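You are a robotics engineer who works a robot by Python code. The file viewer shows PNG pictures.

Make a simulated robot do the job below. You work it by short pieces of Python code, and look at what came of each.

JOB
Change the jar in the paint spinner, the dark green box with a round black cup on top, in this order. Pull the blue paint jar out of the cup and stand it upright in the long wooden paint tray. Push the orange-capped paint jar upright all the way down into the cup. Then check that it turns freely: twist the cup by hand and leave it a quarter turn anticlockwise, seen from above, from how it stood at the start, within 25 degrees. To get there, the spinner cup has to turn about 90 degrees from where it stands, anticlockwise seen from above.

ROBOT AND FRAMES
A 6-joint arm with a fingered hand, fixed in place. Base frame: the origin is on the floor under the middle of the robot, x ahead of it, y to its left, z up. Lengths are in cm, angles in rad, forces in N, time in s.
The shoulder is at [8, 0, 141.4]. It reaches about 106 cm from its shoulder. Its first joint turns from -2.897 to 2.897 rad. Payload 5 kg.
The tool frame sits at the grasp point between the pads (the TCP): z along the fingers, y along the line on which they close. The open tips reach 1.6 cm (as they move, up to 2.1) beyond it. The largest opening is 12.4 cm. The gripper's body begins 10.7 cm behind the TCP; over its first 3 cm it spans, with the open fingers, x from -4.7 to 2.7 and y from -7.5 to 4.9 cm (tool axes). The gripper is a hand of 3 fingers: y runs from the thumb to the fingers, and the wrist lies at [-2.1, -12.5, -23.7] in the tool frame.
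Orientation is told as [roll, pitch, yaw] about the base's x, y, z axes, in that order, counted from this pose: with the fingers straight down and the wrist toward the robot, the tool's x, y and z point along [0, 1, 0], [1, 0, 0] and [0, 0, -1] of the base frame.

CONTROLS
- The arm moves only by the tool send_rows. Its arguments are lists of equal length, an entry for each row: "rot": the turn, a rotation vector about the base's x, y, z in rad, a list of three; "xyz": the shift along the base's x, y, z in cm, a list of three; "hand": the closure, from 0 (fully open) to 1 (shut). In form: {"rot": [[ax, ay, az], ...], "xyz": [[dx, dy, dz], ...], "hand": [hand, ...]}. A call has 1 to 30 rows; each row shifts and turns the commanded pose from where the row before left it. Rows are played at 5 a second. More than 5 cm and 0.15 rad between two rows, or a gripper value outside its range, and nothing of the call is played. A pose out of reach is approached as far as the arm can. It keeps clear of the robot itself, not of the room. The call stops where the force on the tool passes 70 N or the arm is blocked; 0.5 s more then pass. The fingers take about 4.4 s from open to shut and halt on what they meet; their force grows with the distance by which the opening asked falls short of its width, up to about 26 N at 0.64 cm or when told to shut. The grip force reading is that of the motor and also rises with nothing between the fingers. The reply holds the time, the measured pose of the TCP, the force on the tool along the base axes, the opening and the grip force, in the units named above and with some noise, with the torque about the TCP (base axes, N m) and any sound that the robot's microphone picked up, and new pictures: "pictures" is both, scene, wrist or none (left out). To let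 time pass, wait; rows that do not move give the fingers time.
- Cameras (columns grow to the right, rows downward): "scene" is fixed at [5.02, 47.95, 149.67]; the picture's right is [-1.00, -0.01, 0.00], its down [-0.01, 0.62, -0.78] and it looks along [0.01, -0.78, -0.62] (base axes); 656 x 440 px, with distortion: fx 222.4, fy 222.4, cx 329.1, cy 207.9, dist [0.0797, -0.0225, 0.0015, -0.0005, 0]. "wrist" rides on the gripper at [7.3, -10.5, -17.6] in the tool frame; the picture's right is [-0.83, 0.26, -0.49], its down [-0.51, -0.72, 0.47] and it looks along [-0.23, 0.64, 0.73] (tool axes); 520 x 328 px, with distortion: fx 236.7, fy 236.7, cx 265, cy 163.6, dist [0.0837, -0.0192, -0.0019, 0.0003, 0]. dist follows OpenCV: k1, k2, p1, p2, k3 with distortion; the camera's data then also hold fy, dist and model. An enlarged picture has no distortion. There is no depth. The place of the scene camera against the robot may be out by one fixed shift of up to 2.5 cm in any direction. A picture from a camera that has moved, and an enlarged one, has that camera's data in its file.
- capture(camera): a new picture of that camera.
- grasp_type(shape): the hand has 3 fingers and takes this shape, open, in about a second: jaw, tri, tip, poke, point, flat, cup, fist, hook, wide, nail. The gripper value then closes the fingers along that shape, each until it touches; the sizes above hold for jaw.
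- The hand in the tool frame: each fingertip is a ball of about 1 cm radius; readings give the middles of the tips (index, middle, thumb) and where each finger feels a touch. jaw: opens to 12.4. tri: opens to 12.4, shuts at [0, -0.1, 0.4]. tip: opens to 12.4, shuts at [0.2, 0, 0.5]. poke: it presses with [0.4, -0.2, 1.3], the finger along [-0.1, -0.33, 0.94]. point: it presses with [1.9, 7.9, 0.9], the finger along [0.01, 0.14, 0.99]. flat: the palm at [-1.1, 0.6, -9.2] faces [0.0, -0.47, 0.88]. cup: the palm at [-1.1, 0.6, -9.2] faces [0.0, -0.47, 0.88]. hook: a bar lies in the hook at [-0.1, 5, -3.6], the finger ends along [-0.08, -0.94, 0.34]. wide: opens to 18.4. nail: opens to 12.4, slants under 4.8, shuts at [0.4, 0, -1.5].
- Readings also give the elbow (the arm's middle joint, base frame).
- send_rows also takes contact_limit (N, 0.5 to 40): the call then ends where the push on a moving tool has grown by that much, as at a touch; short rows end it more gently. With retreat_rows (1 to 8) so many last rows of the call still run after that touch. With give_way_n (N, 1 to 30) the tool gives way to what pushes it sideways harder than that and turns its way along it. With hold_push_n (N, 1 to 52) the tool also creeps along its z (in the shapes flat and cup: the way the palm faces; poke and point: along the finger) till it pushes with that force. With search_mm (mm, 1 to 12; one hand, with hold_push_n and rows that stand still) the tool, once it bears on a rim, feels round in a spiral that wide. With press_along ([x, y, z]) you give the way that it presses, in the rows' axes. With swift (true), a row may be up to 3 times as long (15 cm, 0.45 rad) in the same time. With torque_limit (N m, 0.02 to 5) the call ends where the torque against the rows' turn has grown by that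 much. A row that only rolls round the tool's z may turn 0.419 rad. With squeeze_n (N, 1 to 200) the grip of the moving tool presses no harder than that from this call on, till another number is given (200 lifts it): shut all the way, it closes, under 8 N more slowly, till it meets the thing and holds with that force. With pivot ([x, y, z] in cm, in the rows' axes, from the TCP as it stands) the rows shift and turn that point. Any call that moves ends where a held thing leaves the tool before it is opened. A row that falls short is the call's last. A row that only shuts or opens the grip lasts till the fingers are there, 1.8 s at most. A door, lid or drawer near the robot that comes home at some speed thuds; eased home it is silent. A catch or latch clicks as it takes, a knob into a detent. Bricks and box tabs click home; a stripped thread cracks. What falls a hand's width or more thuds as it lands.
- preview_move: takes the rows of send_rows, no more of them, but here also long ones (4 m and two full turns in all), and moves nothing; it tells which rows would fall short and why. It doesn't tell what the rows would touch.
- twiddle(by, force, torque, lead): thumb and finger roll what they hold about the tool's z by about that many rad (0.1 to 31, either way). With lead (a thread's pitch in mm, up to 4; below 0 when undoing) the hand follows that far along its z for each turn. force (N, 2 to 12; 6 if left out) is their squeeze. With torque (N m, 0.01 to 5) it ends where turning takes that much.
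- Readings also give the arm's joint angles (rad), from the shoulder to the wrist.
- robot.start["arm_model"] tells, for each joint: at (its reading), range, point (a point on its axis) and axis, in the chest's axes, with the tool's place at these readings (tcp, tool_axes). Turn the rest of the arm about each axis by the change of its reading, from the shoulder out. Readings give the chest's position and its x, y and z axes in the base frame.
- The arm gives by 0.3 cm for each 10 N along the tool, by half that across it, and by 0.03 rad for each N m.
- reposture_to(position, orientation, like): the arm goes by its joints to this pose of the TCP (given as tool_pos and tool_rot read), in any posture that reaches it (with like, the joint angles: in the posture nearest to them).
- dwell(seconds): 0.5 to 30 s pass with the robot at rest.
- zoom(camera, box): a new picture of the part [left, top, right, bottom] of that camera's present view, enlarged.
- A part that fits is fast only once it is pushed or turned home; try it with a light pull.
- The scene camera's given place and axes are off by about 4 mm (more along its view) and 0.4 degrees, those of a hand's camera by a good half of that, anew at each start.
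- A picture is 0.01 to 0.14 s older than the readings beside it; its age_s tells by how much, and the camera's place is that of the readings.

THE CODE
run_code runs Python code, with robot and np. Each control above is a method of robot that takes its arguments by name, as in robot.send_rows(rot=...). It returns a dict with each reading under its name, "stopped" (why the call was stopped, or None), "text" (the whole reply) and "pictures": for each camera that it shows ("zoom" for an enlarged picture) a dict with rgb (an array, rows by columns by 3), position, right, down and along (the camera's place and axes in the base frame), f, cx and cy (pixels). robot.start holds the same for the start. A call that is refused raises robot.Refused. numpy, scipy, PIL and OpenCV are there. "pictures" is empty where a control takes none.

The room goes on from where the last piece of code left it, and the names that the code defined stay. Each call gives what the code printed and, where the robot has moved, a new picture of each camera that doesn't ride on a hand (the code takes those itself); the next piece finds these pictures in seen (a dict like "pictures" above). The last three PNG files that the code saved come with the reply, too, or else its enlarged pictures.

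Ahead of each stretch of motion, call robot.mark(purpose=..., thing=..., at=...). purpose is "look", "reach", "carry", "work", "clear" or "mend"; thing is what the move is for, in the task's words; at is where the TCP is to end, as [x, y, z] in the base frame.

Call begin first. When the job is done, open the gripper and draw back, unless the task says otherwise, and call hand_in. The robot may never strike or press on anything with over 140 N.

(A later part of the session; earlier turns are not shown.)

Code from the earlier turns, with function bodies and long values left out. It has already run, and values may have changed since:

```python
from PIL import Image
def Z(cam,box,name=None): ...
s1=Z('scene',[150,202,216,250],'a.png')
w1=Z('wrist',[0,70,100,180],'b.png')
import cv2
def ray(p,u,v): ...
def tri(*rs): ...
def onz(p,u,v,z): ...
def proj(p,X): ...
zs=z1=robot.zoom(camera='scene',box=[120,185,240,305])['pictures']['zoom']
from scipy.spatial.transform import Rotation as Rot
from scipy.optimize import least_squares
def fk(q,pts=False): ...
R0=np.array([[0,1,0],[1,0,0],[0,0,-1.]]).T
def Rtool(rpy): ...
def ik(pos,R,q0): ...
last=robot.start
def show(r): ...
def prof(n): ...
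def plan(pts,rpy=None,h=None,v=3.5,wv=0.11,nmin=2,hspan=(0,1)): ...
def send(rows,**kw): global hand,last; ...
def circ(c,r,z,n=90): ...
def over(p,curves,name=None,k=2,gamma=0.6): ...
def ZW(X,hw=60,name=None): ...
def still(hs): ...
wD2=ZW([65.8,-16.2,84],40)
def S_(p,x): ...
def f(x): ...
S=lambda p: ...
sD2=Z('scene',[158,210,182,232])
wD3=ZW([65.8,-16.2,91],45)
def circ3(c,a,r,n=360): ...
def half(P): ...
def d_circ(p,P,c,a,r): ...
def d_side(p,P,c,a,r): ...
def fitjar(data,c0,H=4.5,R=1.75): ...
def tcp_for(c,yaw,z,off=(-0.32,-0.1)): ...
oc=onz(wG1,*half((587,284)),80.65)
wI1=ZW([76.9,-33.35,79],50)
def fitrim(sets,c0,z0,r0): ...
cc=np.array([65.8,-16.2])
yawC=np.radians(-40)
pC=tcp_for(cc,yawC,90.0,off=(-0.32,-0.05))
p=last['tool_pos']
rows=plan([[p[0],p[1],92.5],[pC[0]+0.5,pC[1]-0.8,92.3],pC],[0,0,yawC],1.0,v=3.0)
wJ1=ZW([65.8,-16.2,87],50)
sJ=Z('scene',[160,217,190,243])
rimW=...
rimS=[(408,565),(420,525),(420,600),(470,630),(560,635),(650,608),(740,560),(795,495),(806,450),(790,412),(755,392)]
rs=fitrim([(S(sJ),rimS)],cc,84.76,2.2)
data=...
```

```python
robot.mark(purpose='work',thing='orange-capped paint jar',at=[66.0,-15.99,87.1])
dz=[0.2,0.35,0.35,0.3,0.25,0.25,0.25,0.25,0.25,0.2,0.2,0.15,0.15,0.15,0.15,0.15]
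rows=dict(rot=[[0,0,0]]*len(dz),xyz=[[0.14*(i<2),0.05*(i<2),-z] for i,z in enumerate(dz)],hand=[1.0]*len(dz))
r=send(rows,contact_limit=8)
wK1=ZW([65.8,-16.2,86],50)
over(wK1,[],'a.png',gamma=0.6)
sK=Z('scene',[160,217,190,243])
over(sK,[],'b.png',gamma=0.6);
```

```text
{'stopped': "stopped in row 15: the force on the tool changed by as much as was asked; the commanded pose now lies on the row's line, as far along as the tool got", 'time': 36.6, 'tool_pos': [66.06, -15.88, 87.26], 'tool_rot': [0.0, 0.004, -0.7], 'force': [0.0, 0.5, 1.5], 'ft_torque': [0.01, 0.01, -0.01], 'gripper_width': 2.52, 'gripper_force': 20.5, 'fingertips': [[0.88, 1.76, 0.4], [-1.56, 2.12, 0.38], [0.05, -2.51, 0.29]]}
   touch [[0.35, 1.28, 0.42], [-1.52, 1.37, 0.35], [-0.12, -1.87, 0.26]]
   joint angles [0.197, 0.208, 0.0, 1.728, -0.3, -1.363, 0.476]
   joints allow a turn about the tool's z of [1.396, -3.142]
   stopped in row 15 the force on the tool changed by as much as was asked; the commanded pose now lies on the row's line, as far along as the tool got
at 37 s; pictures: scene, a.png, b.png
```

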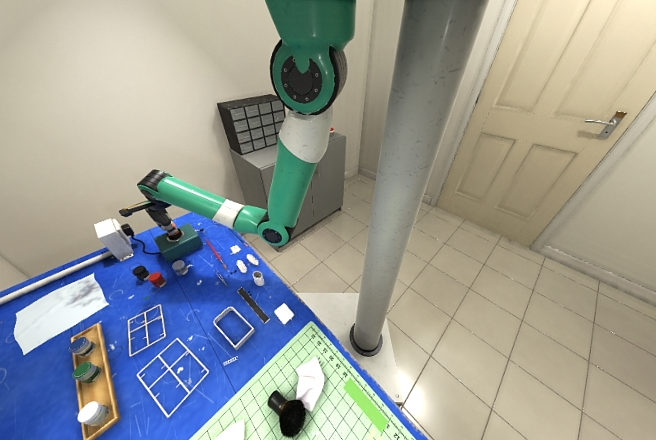

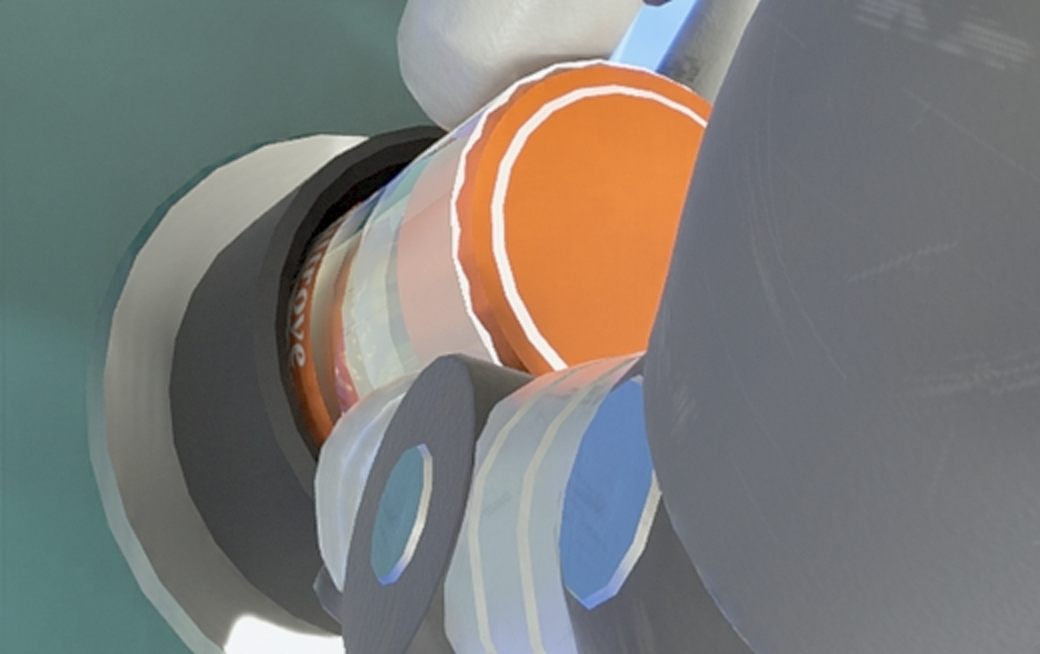

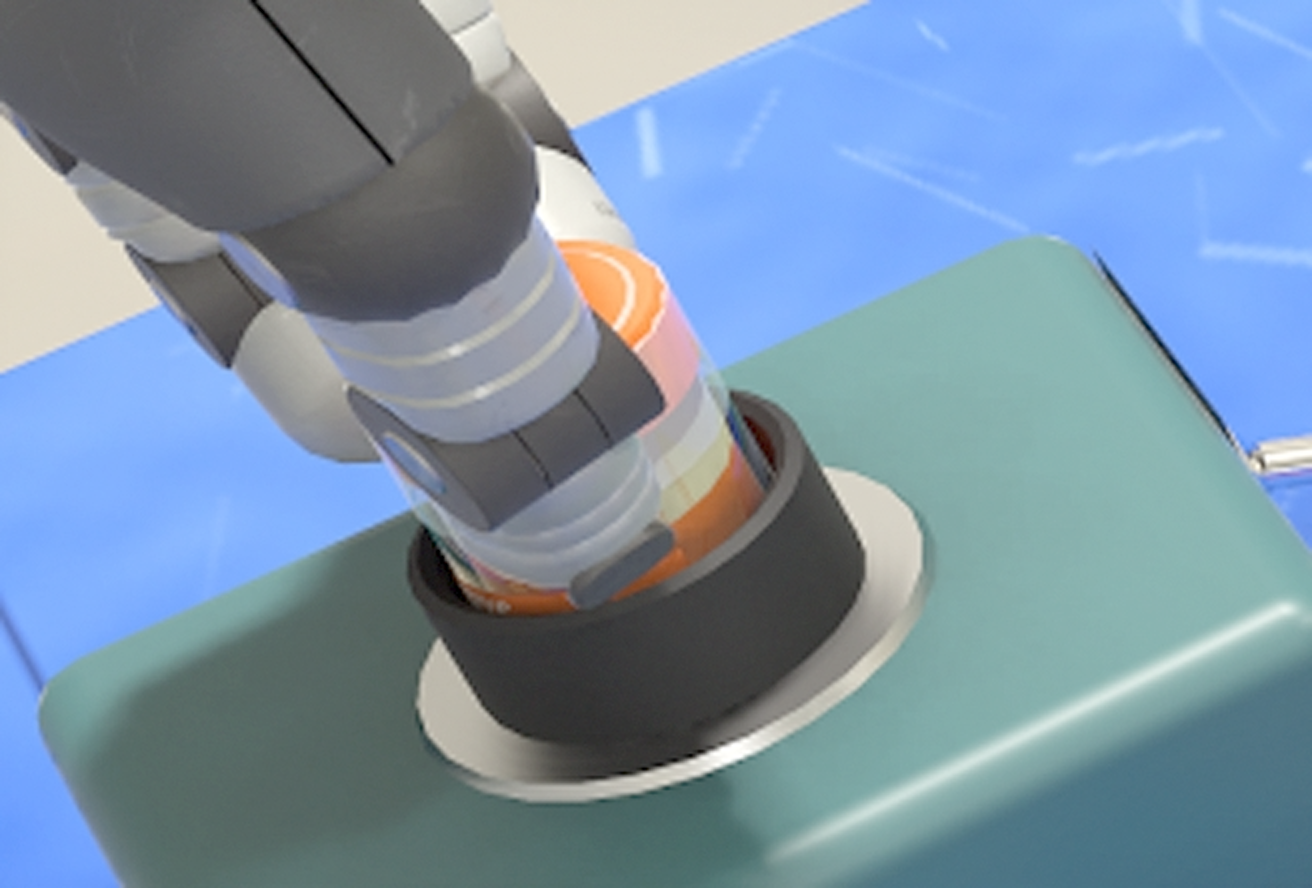

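```python
sK2=Z('scene',[150,202,216,250])
a=s1['rgb'][170:380,140:360];b=sK2['rgb'][170:380,140:360]
im=np.hstack([a,b,(a//2+b//2)])
Image.fromarray(cv2.resize(im,None,fx=2.4,fy=2.4,interpolation=cv2.INTER_CUBIC)).save('a.png')
rimW=[(440,128),(400,128),(360,143),(315,175),(280,220),(260,280),(255,340),(265,405),(290,465),(312,498)]
rw=fitrim([(wK1,rimW)],cc,84.76,2.2)
data=[(wK1,'top',[(660,75),(605,62),(560,68),(520,88),(485,118),(460,175),(453,235),(464,295),(496,360)],0),
(wK1,'in',[(703,123),(660,96),(610,89),(560,103),(520,140),(499,200),(503,260),(526,320),(560,367)],0),
(S(sK),'top',[(570,241),(620,245),(655,265),(668,295),(645,338)],1),
(S(sK),'side',[(690,335),(725,390),(385,470),(412,510)],1)]
fitjar(data,[65.8,-16.2,87.8],H=4.6);
for P in ([65.9,-16.2,87.8],): print(proj(S(s1),P))
```

```text
[ 65.91 -16.45  84.77   2.26] 0.3285240916220409
top [ 65.85 -16.25  88.04] axis tilt deg [-1.07 -0.31] scene off [-0.1   0.09 -0.1 ] H 4.6 bottom [ 65.94 -16.22  83.44] rms 0.9117725879018651
[[208.78 225.11]]
at 37 s; pictures: a.png
```

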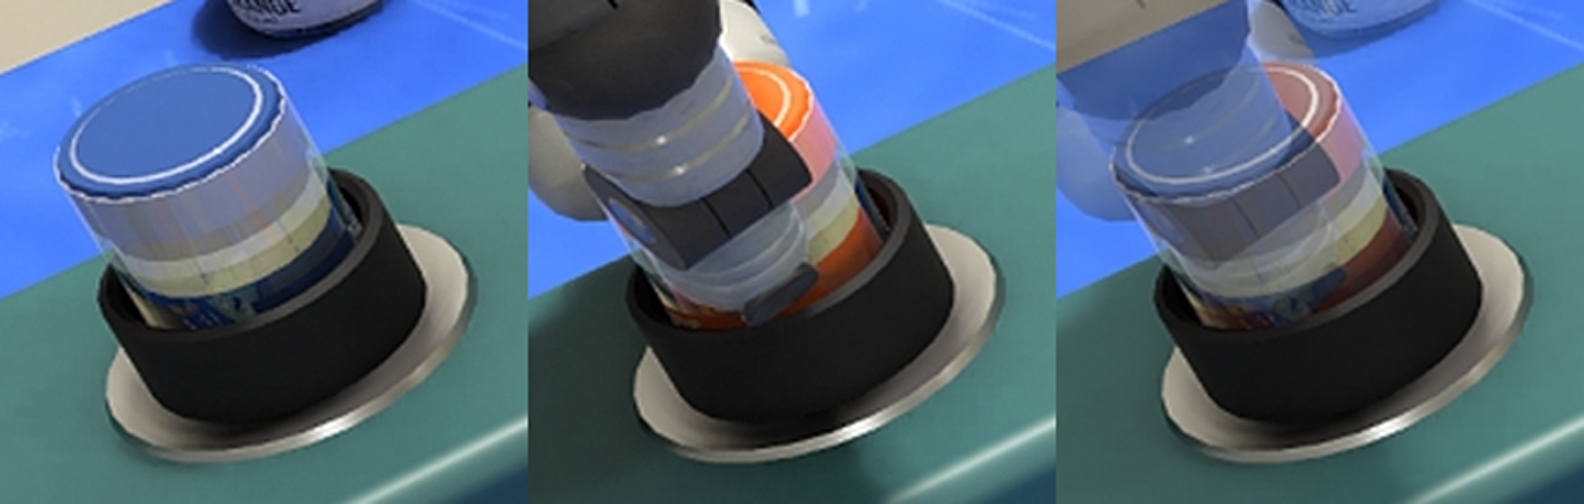

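```python
for sp,wp in [((644,296),(412,565)),((565,45),(645,525))]:
    X,e=tri(ray(S(sD2),*half(sp)),ray(wD3,*half(wp)))
    print(R0.T@(X-np.array([65.87,-15.9,92.45])),e)
Rk=Rtool(last['tool_rot'])
print('jar by touch',np.array(last['tool_pos'])+Rk@np.array([-0.45,-0.17,0]))
# average rim estimates over several captures (camera pose noise)
ps=np.array([robot.capture(camera='wrist')['pictures']['wrist']['position'] for i in range(4)]);print(ps,wK1['position'])
```

```text
[ 1.42 -3.83 -2.17] [array([-0.02, -0.02, -0.  ]), array([0.02, 0.02, 0.  ])]
[ 1.92 -4.98 -6.35] [array([-0.01, -0.01, -0.  ]), array([0.01, 0.01, 0.  ])]
jar by touch [ 65.64 -16.11  87.26]
[[ 62.83  -3.7  104.96]
 [ 62.83  -3.7  104.96]
 [ 62.83  -3.7  104.96]
 [ 62.83  -3.7  104.96]] [ 62.83  -3.7  104.96]
at 37 s; pictures: none, as the robot has not moved
```

```python
p=np.array(last['tool_pos'])
robot.mark(purpose='reach',thing='spinner cup',at=[p[0],p[1],84.55])
r=send(still([0.48]))
r=send(plan([p[0],p[1],84.55],None,0.48,v=0.5),contact_limit=4)
wL1=ZW([65.8,-16.2,85],60)
over(wL1,[],'a.png',gamma=0.6)
sL=Z('scene',[160,217,190,243])
over(sL,[],'b.png',gamma=0.6);
```

```text
{'stopped': None, 'time': 38.1, 'tool_pos': [66.07, -15.88, 87.21], 'tool_rot': [0.0, 0.004, -0.7], 'force': [-0.3, 0.1, 0.8], 'ft_torque': [-0.04, -0.02, 0.0], 'gripper_width': 6.18, 'gripper_force': 0.1, 'fingertips': [[0.93, 4.13, 0.55], [-1.5, 4.17, 0.45], [0.07, -4.27, 0.47]]}
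   mean force [-0.01, 0.21, 0.62]
   joint angles [0.197, 0.208, 0.0, 1.726, -0.3, -1.363, 0.476]
   joints allow a turn about the tool's z of [1.396, -3.142]
{'stopped': None, 'time': 40.1, 'tool_pos': [66.22, -15.87, 84.65], 'tool_rot': [-0.002, 0.004, -0.7], 'force': [0.5, 0.9, 0.1], 'ft_torque': [0.02, 0.03, 0.01], 'gripper_width': 6.18, 'gripper_force': 0.1, 'fingertips': [[0.93, 4.13, 0.55], [-1.5, 4.17, 0.45], [0.07, -4.27, 0.47]]}
   joint angles [0.197, 0.194, 0.0, 1.676, -0.304, -1.3, 0.496]
   joints allow a turn about the tool's z of [1.745, -2.793]
at 40 s; pictures: scene, a.png, b.png
```

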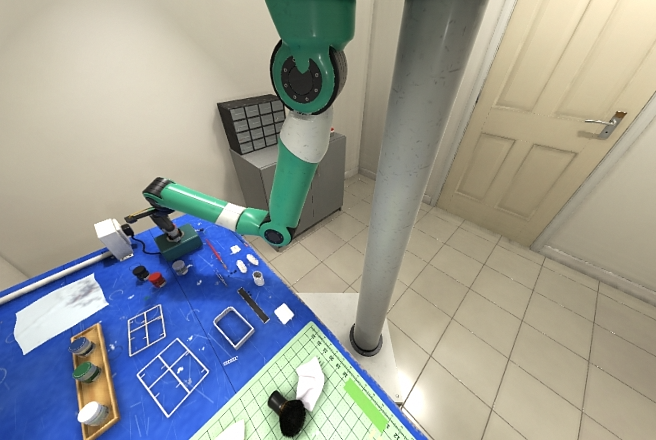

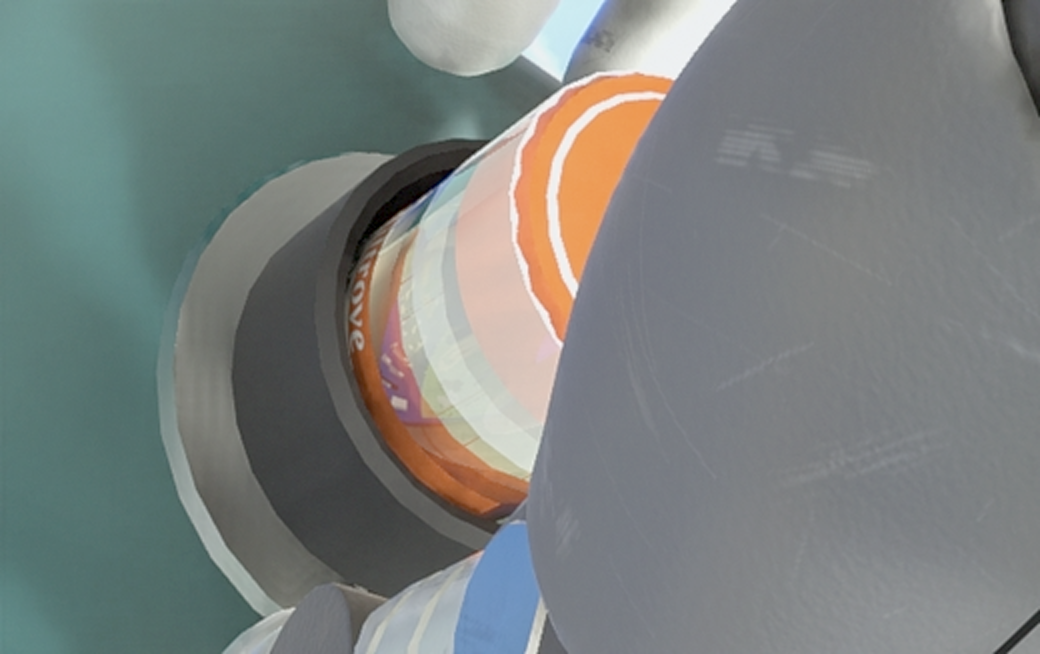

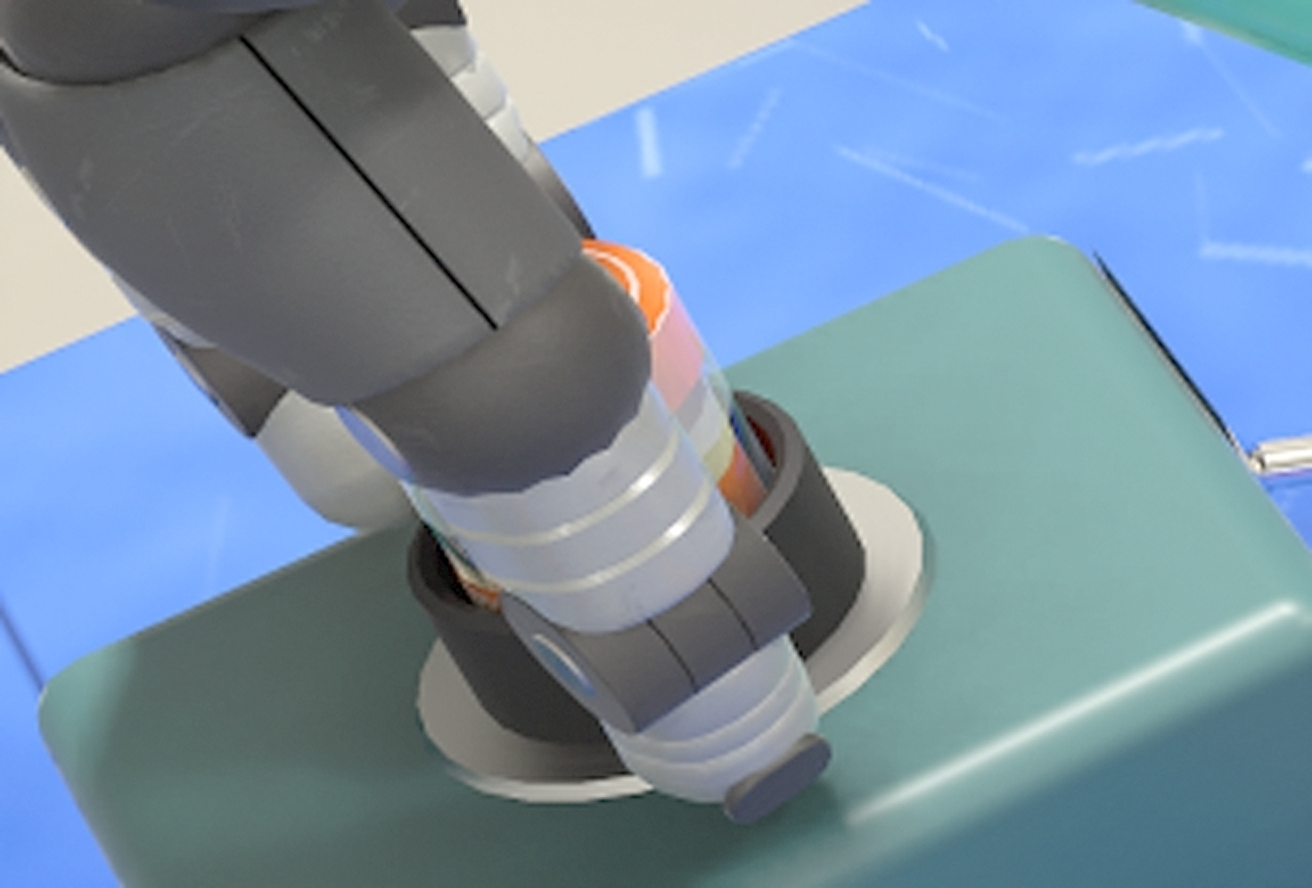

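```python
r=send(dict(rot=[[0,0,0]]*3,xyz=[[-0.1,-0.06,-0.15],[0,0,0],[0,0,0]],hand=[0.53,1.0,1.0]),squeeze_n=12)
wM1=ZW([65.8,-16.2,85],60)
over(wM1,[],'a.png',gamma=0.6)
sM=Z('scene',[160,217,190,243])
over(sM,[],'b.png',gamma=0.6)
def circum(P):
    P=np.array(P)[:,:2];A=2*(P[1:]-P[0]);b=(P[1:]**2).sum(1)-(P[0]**2).sum();c=np.linalg.lstsq(A,b,rcond=None)[0];return c,np.linalg.norm(P[0]-c)
print(circum(r['fingertips']))
try: print(circum(r['touch']))
except Exception as e: print(e)
```

```text
{'stopped': None, 'time': 42.3, 'tool_pos': [66.11, -15.82, 84.59], 'tool_rot': [0.0, -0.001, -0.697], 'force': [2.8, -1.0, -0.5], 'ft_torque': [0.02, -0.04, -0.01], 'gripper_width': 3.52, 'gripper_force': 12.0, 'fingertips': [[0.88, 2.42, 0.53], [-1.5, 2.64, 0.55], [0.01, -3.0, 0.26]]}
   mean force [2.9, -0.12, 0.08]
   touch [[0.56, 1.9, 0.48], [-1.24, 2.01, 0.5], [-0.17, -2.14, 0.35]]
   joint angles [0.199, 0.192, 0.0, 1.672, -0.304, -1.293, 0.497]
   joints allow a turn about the tool's z of [1.745, -2.793]
(array([-0.56, -0.13]), np.float64(2.9258807985812174))
(array([-0.46, -0.  ]), np.float64(2.157796623907489))
at 42 s; pictures: scene, a.png, b.png
```

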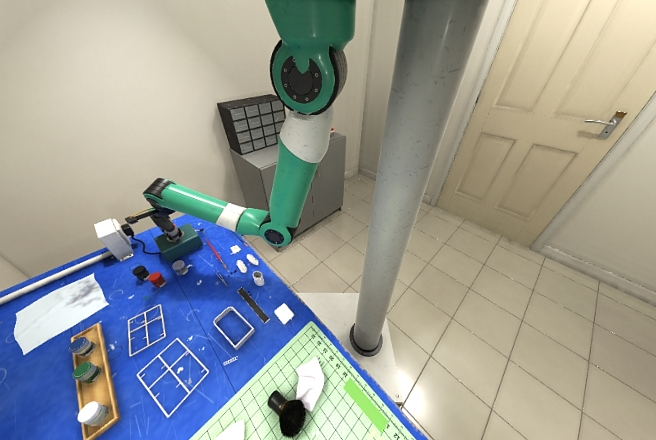

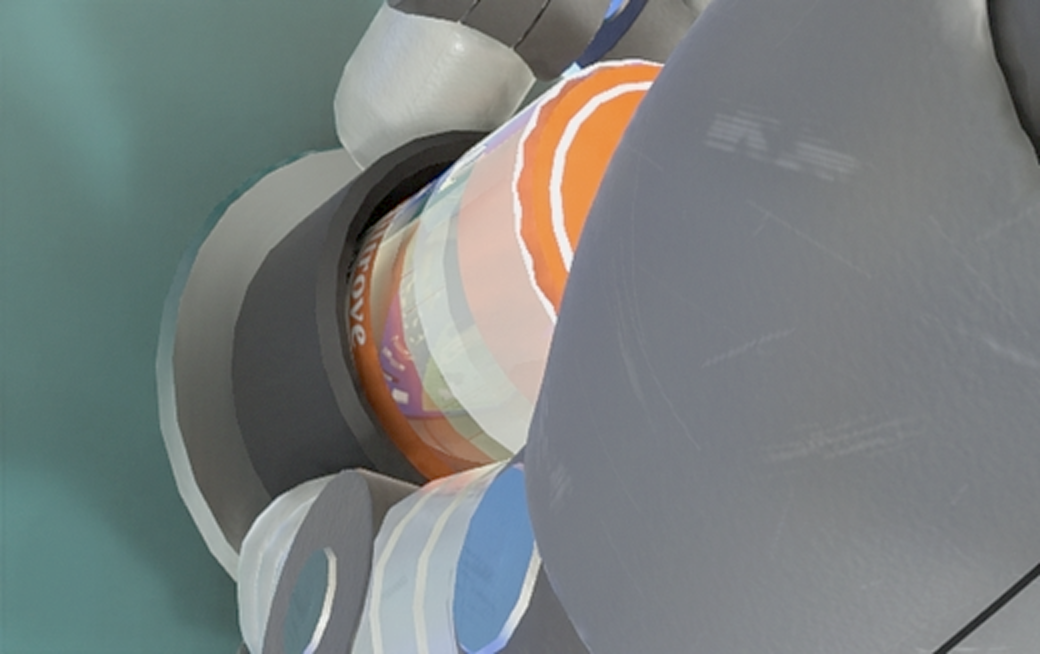

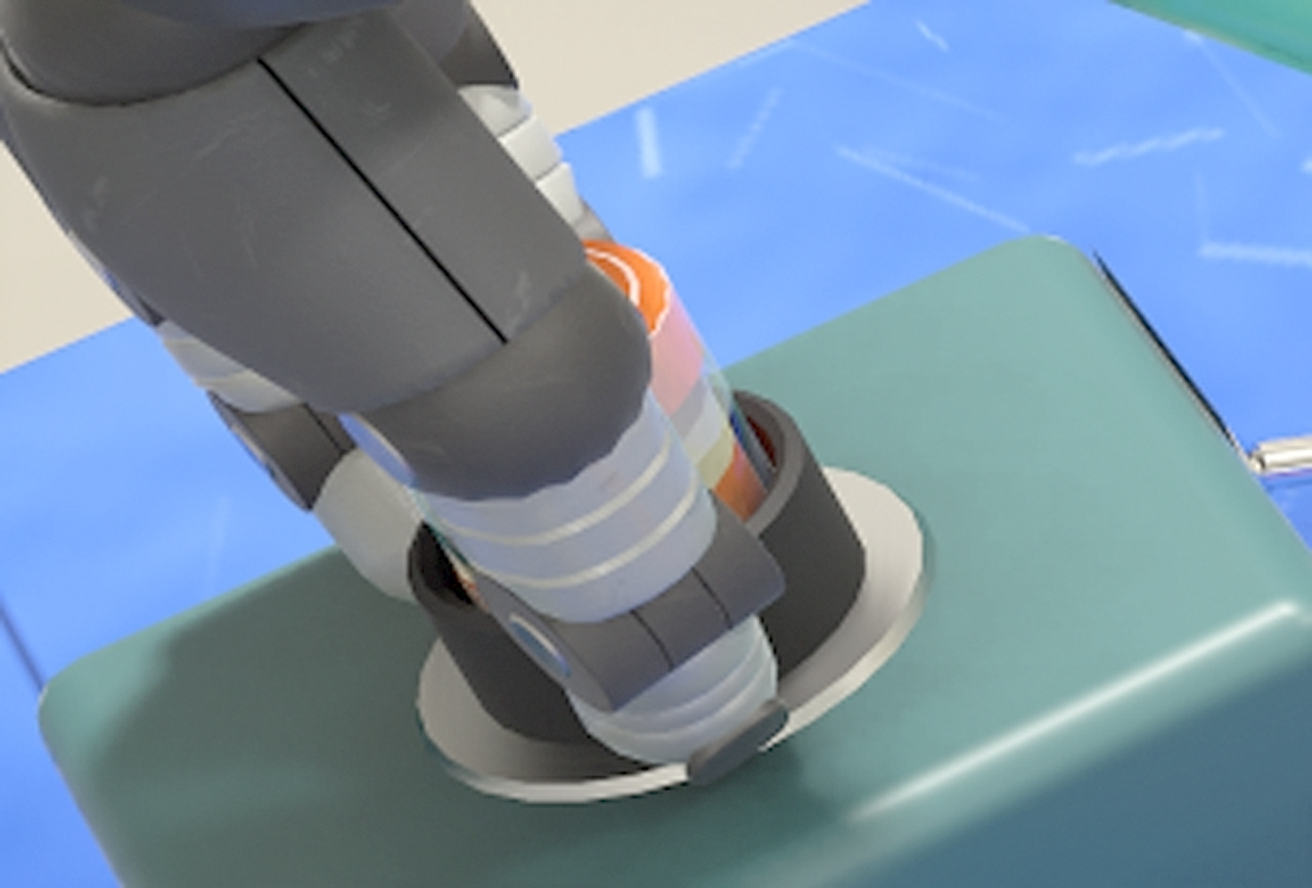

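```python
Rk=Rtool(last['tool_rot']);piv=(Rk@np.array([-0.5,-0.05,0])).tolist()
s=prof(18);ds=np.diff(s)*np.pi/2
rows=dict(rot=[[0,0,float(a)] for a in ds],xyz=[[0,0,0]]*18,hand=[1.0]*18)
print(piv,ds.max(),robot.preview_move(**rows)['text'])
pe=np.array(last['tool_pos'])+piv-Rot.from_rotvec([0,0,np.pi/2]).apply(piv)
robot.mark(purpose='work',thing='spinner cup',at=pe.tolist())
r=send(rows,pivot=piv,torque_limit=0.4)
wN1=ZW([65.8,-16.2,85],60)
over(wN1,[],'a.png',gamma=0.6)
sN=Z('scene',[160,217,190,243])
over(sN,[],'b.png',gamma=0.6);
```

```text
[-0.35929868318381863, -0.35128970062097586, -4.9999991666667084e-05] 0.10471975539527408 every row is in reach
fingertips at the last pose, as now bent (base frame): [[67.0, -13.4, 84.0], [69.1, -14.9, 84.0], [64.1, -18.1, 84.2]]
{'stopped': None, 'time': 46.2, 'tool_pos': [65.4, -15.82, 84.5], 'tool_rot': [0.0, -0.006, 0.87], 'force': [0.0, 3.9, 0.6], 'ft_torque': [-0.01, 0.01, 0.04], 'gripper_width': 3.27, 'gripper_force': 11.9, 'fingertips': [[0.91, 2.36, 0.58], [-1.62, 2.7, 0.52], [0.05, -3.06, 0.42]]}
   touch [[0.46, 1.9, 0.48], [-1.29, 1.99, 0.47], [-0.29, -2.28, 0.41]]
   joint angles [0.485, 0.422, 0.0, 1.339, 0.634, -1.593, -1.285]
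   joints allow a turn about the tool's z of [3.142, -1.396]
at 46 s; pictures: scene, a.png, b.png
```

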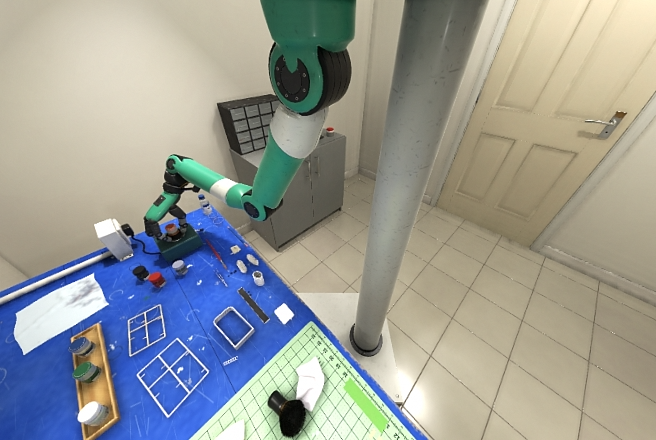

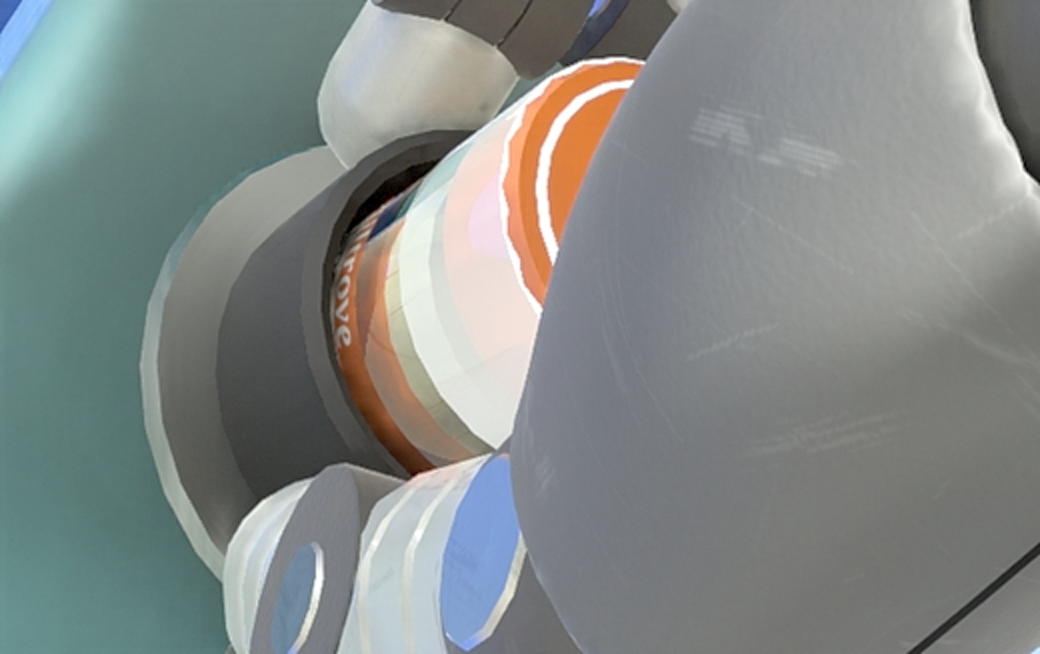

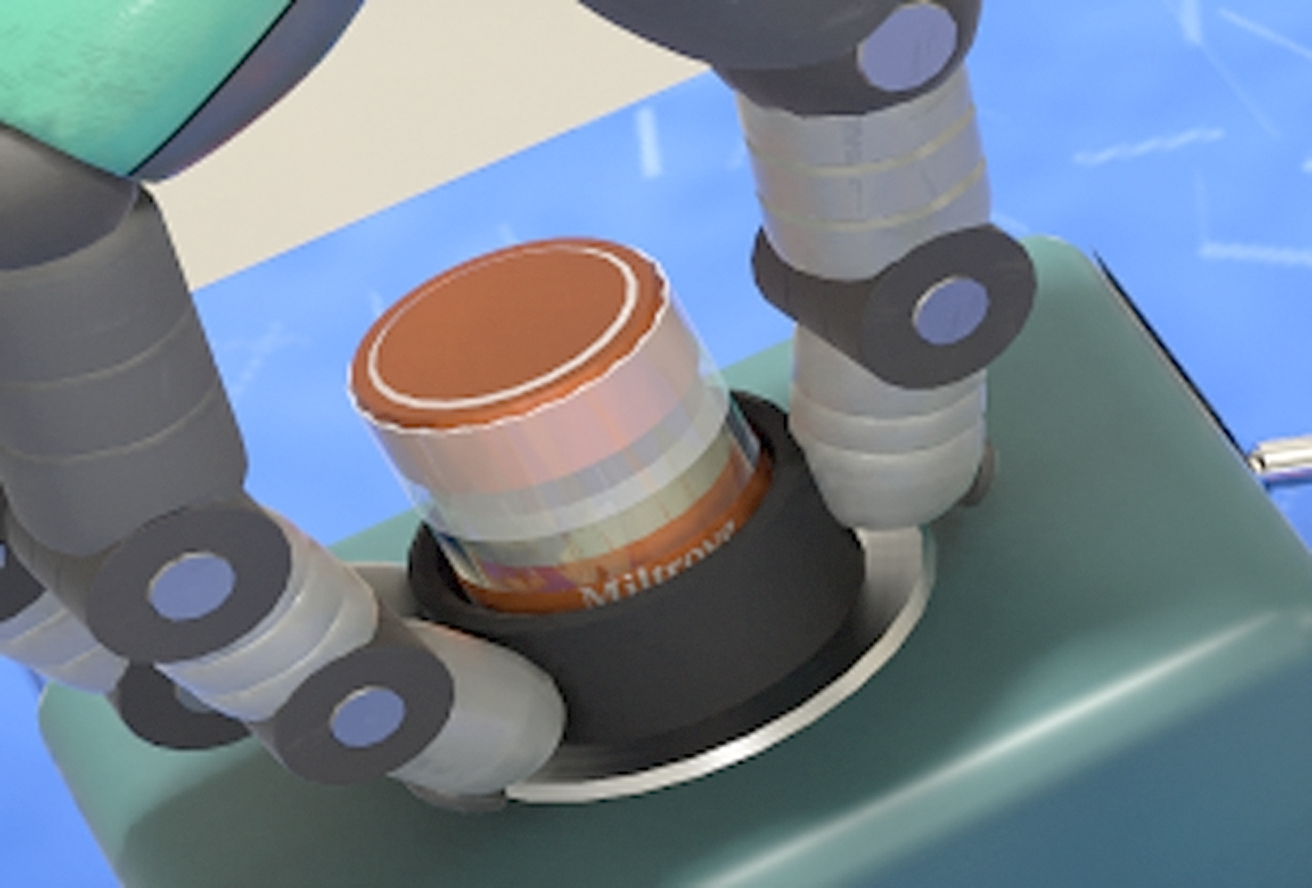

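```python
p=np.array(last['tool_pos'])
robot.mark(purpose='clear',thing='spinner cup',at=[p[0]-2,p[1],101])
r=send(still([0.42]))
rows=plan([[p[0],p[1],96],[p[0]-2,p[1],101]],None,0.1,v=2.8)
print(robot.preview_move(**rows)['text'])
r=send(rows)
wO1=ZW([65.8,-16.2,85],60,'a.png')
sO=Z('scene',[120,185,240,305])
Image.fromarray(np.hstack([zs['rgb'],sO['rgb']])).save('b.png')
sO2=Z('scene',[160,217,190,243]);sO3=Z('scene',[40,300,200,440])
Image.fromarray(np.hstack([sO2['rgb'],sO3['rgb']])).save('c.png')
def ang(p,u,v,c,rad=1.72):
    o,d=ray(p,*half((u,v)));oo=o[:2]-c;dd=d[:2]
    a=dd@dd;b=2*oo@dd;k=oo@oo-rad**2;t=(-b-np.sqrt(b*b-4*a*k))/(2*a);X=oo+t*dd;return np.degrees(np.arctan2(X[1],X[0]))
print('label e before/after',ang(S(sK),503,606,rs[:2]),ang(S(sN),728,531,rs[:2]))
```

```text
{'stopped': None, 'time': 47.8, 'tool_pos': [65.36, -15.93, 84.46], 'tool_rot': [0.004, -0.001, 0.865], 'force': [-0.2, 0.9, -0.1], 'ft_torque': [0.01, -0.02, 0.04], 'gripper_width': 7.13, 'gripper_force': 0.0, 'fingertips': [[0.76, 4.62, 0.6], [-1.52, 4.51, 0.59], [0.02, -4.67, 0.33]]}
   mean force [0.18, 0.8, 0.41]
   joint angles [0.487, 0.422, 0.0, 1.339, 0.632, -1.592, -1.283]
   joints allow a turn about the tool's z of [3.142, -1.396]
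every row is in reach
fingertips at the last pose, as now bent (base frame): [[65.8, -11.8, 100.5], [67.6, -13.4, 100.5], [60.4, -19.4, 100.6]]
{'stopped': None, 'time': 50.1, 'tool_pos': [63.47, -16.04, 101.12], 'tool_rot': [0.002, -0.001, 0.865], 'force': [-0.2, -0.6, 0.0], 'ft_torque': [-0.01, 0.02, -0.03], 'gripper_width': 11.24, 'gripper_force': 0.0, 'fingertips': [[0.93, 6.5, 0.52], [-1.42, 6.55, 0.45], [-0.08, -6.72, 0.44]]}
   joint angles [0.503, 0.501, 0.0, 1.681, 0.686, -1.936, -1.033]
   joints allow a turn about the tool's z of [2.269, -0.175]
label e before/after 72.20693903854331 168.32979692310735
at 50 s; pictures: scene, a.png, b.png, c.png
```

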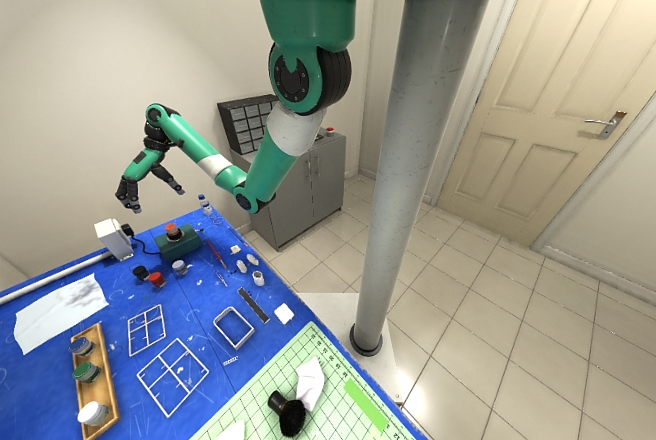

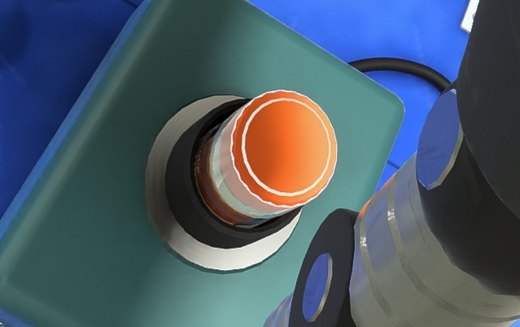

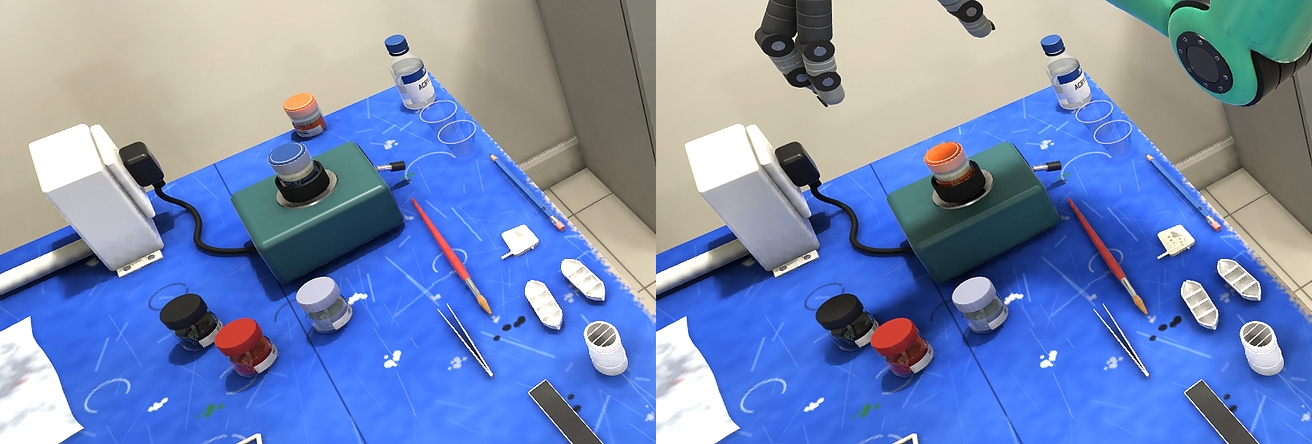

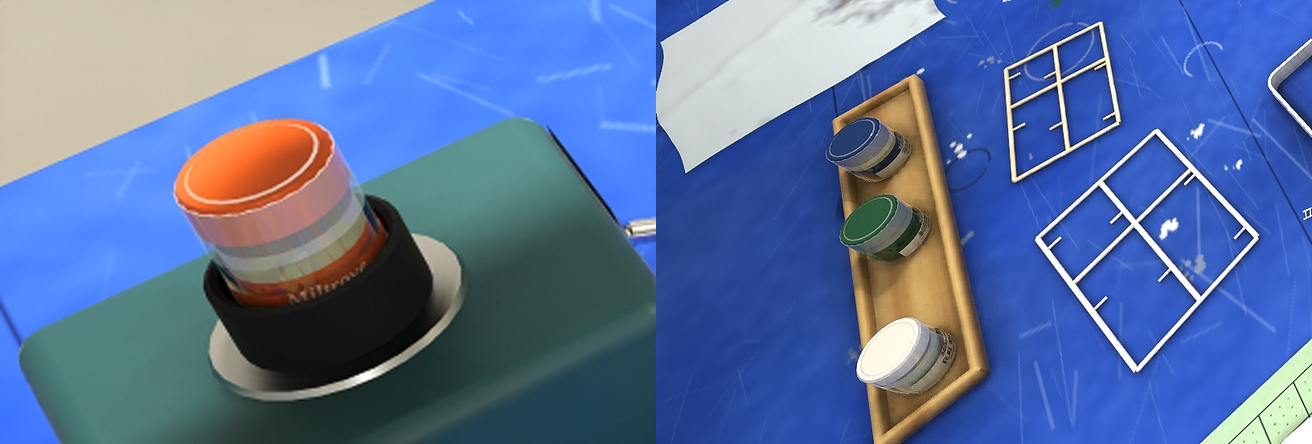

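Request:
hand_in()

```text
Handed in.
```

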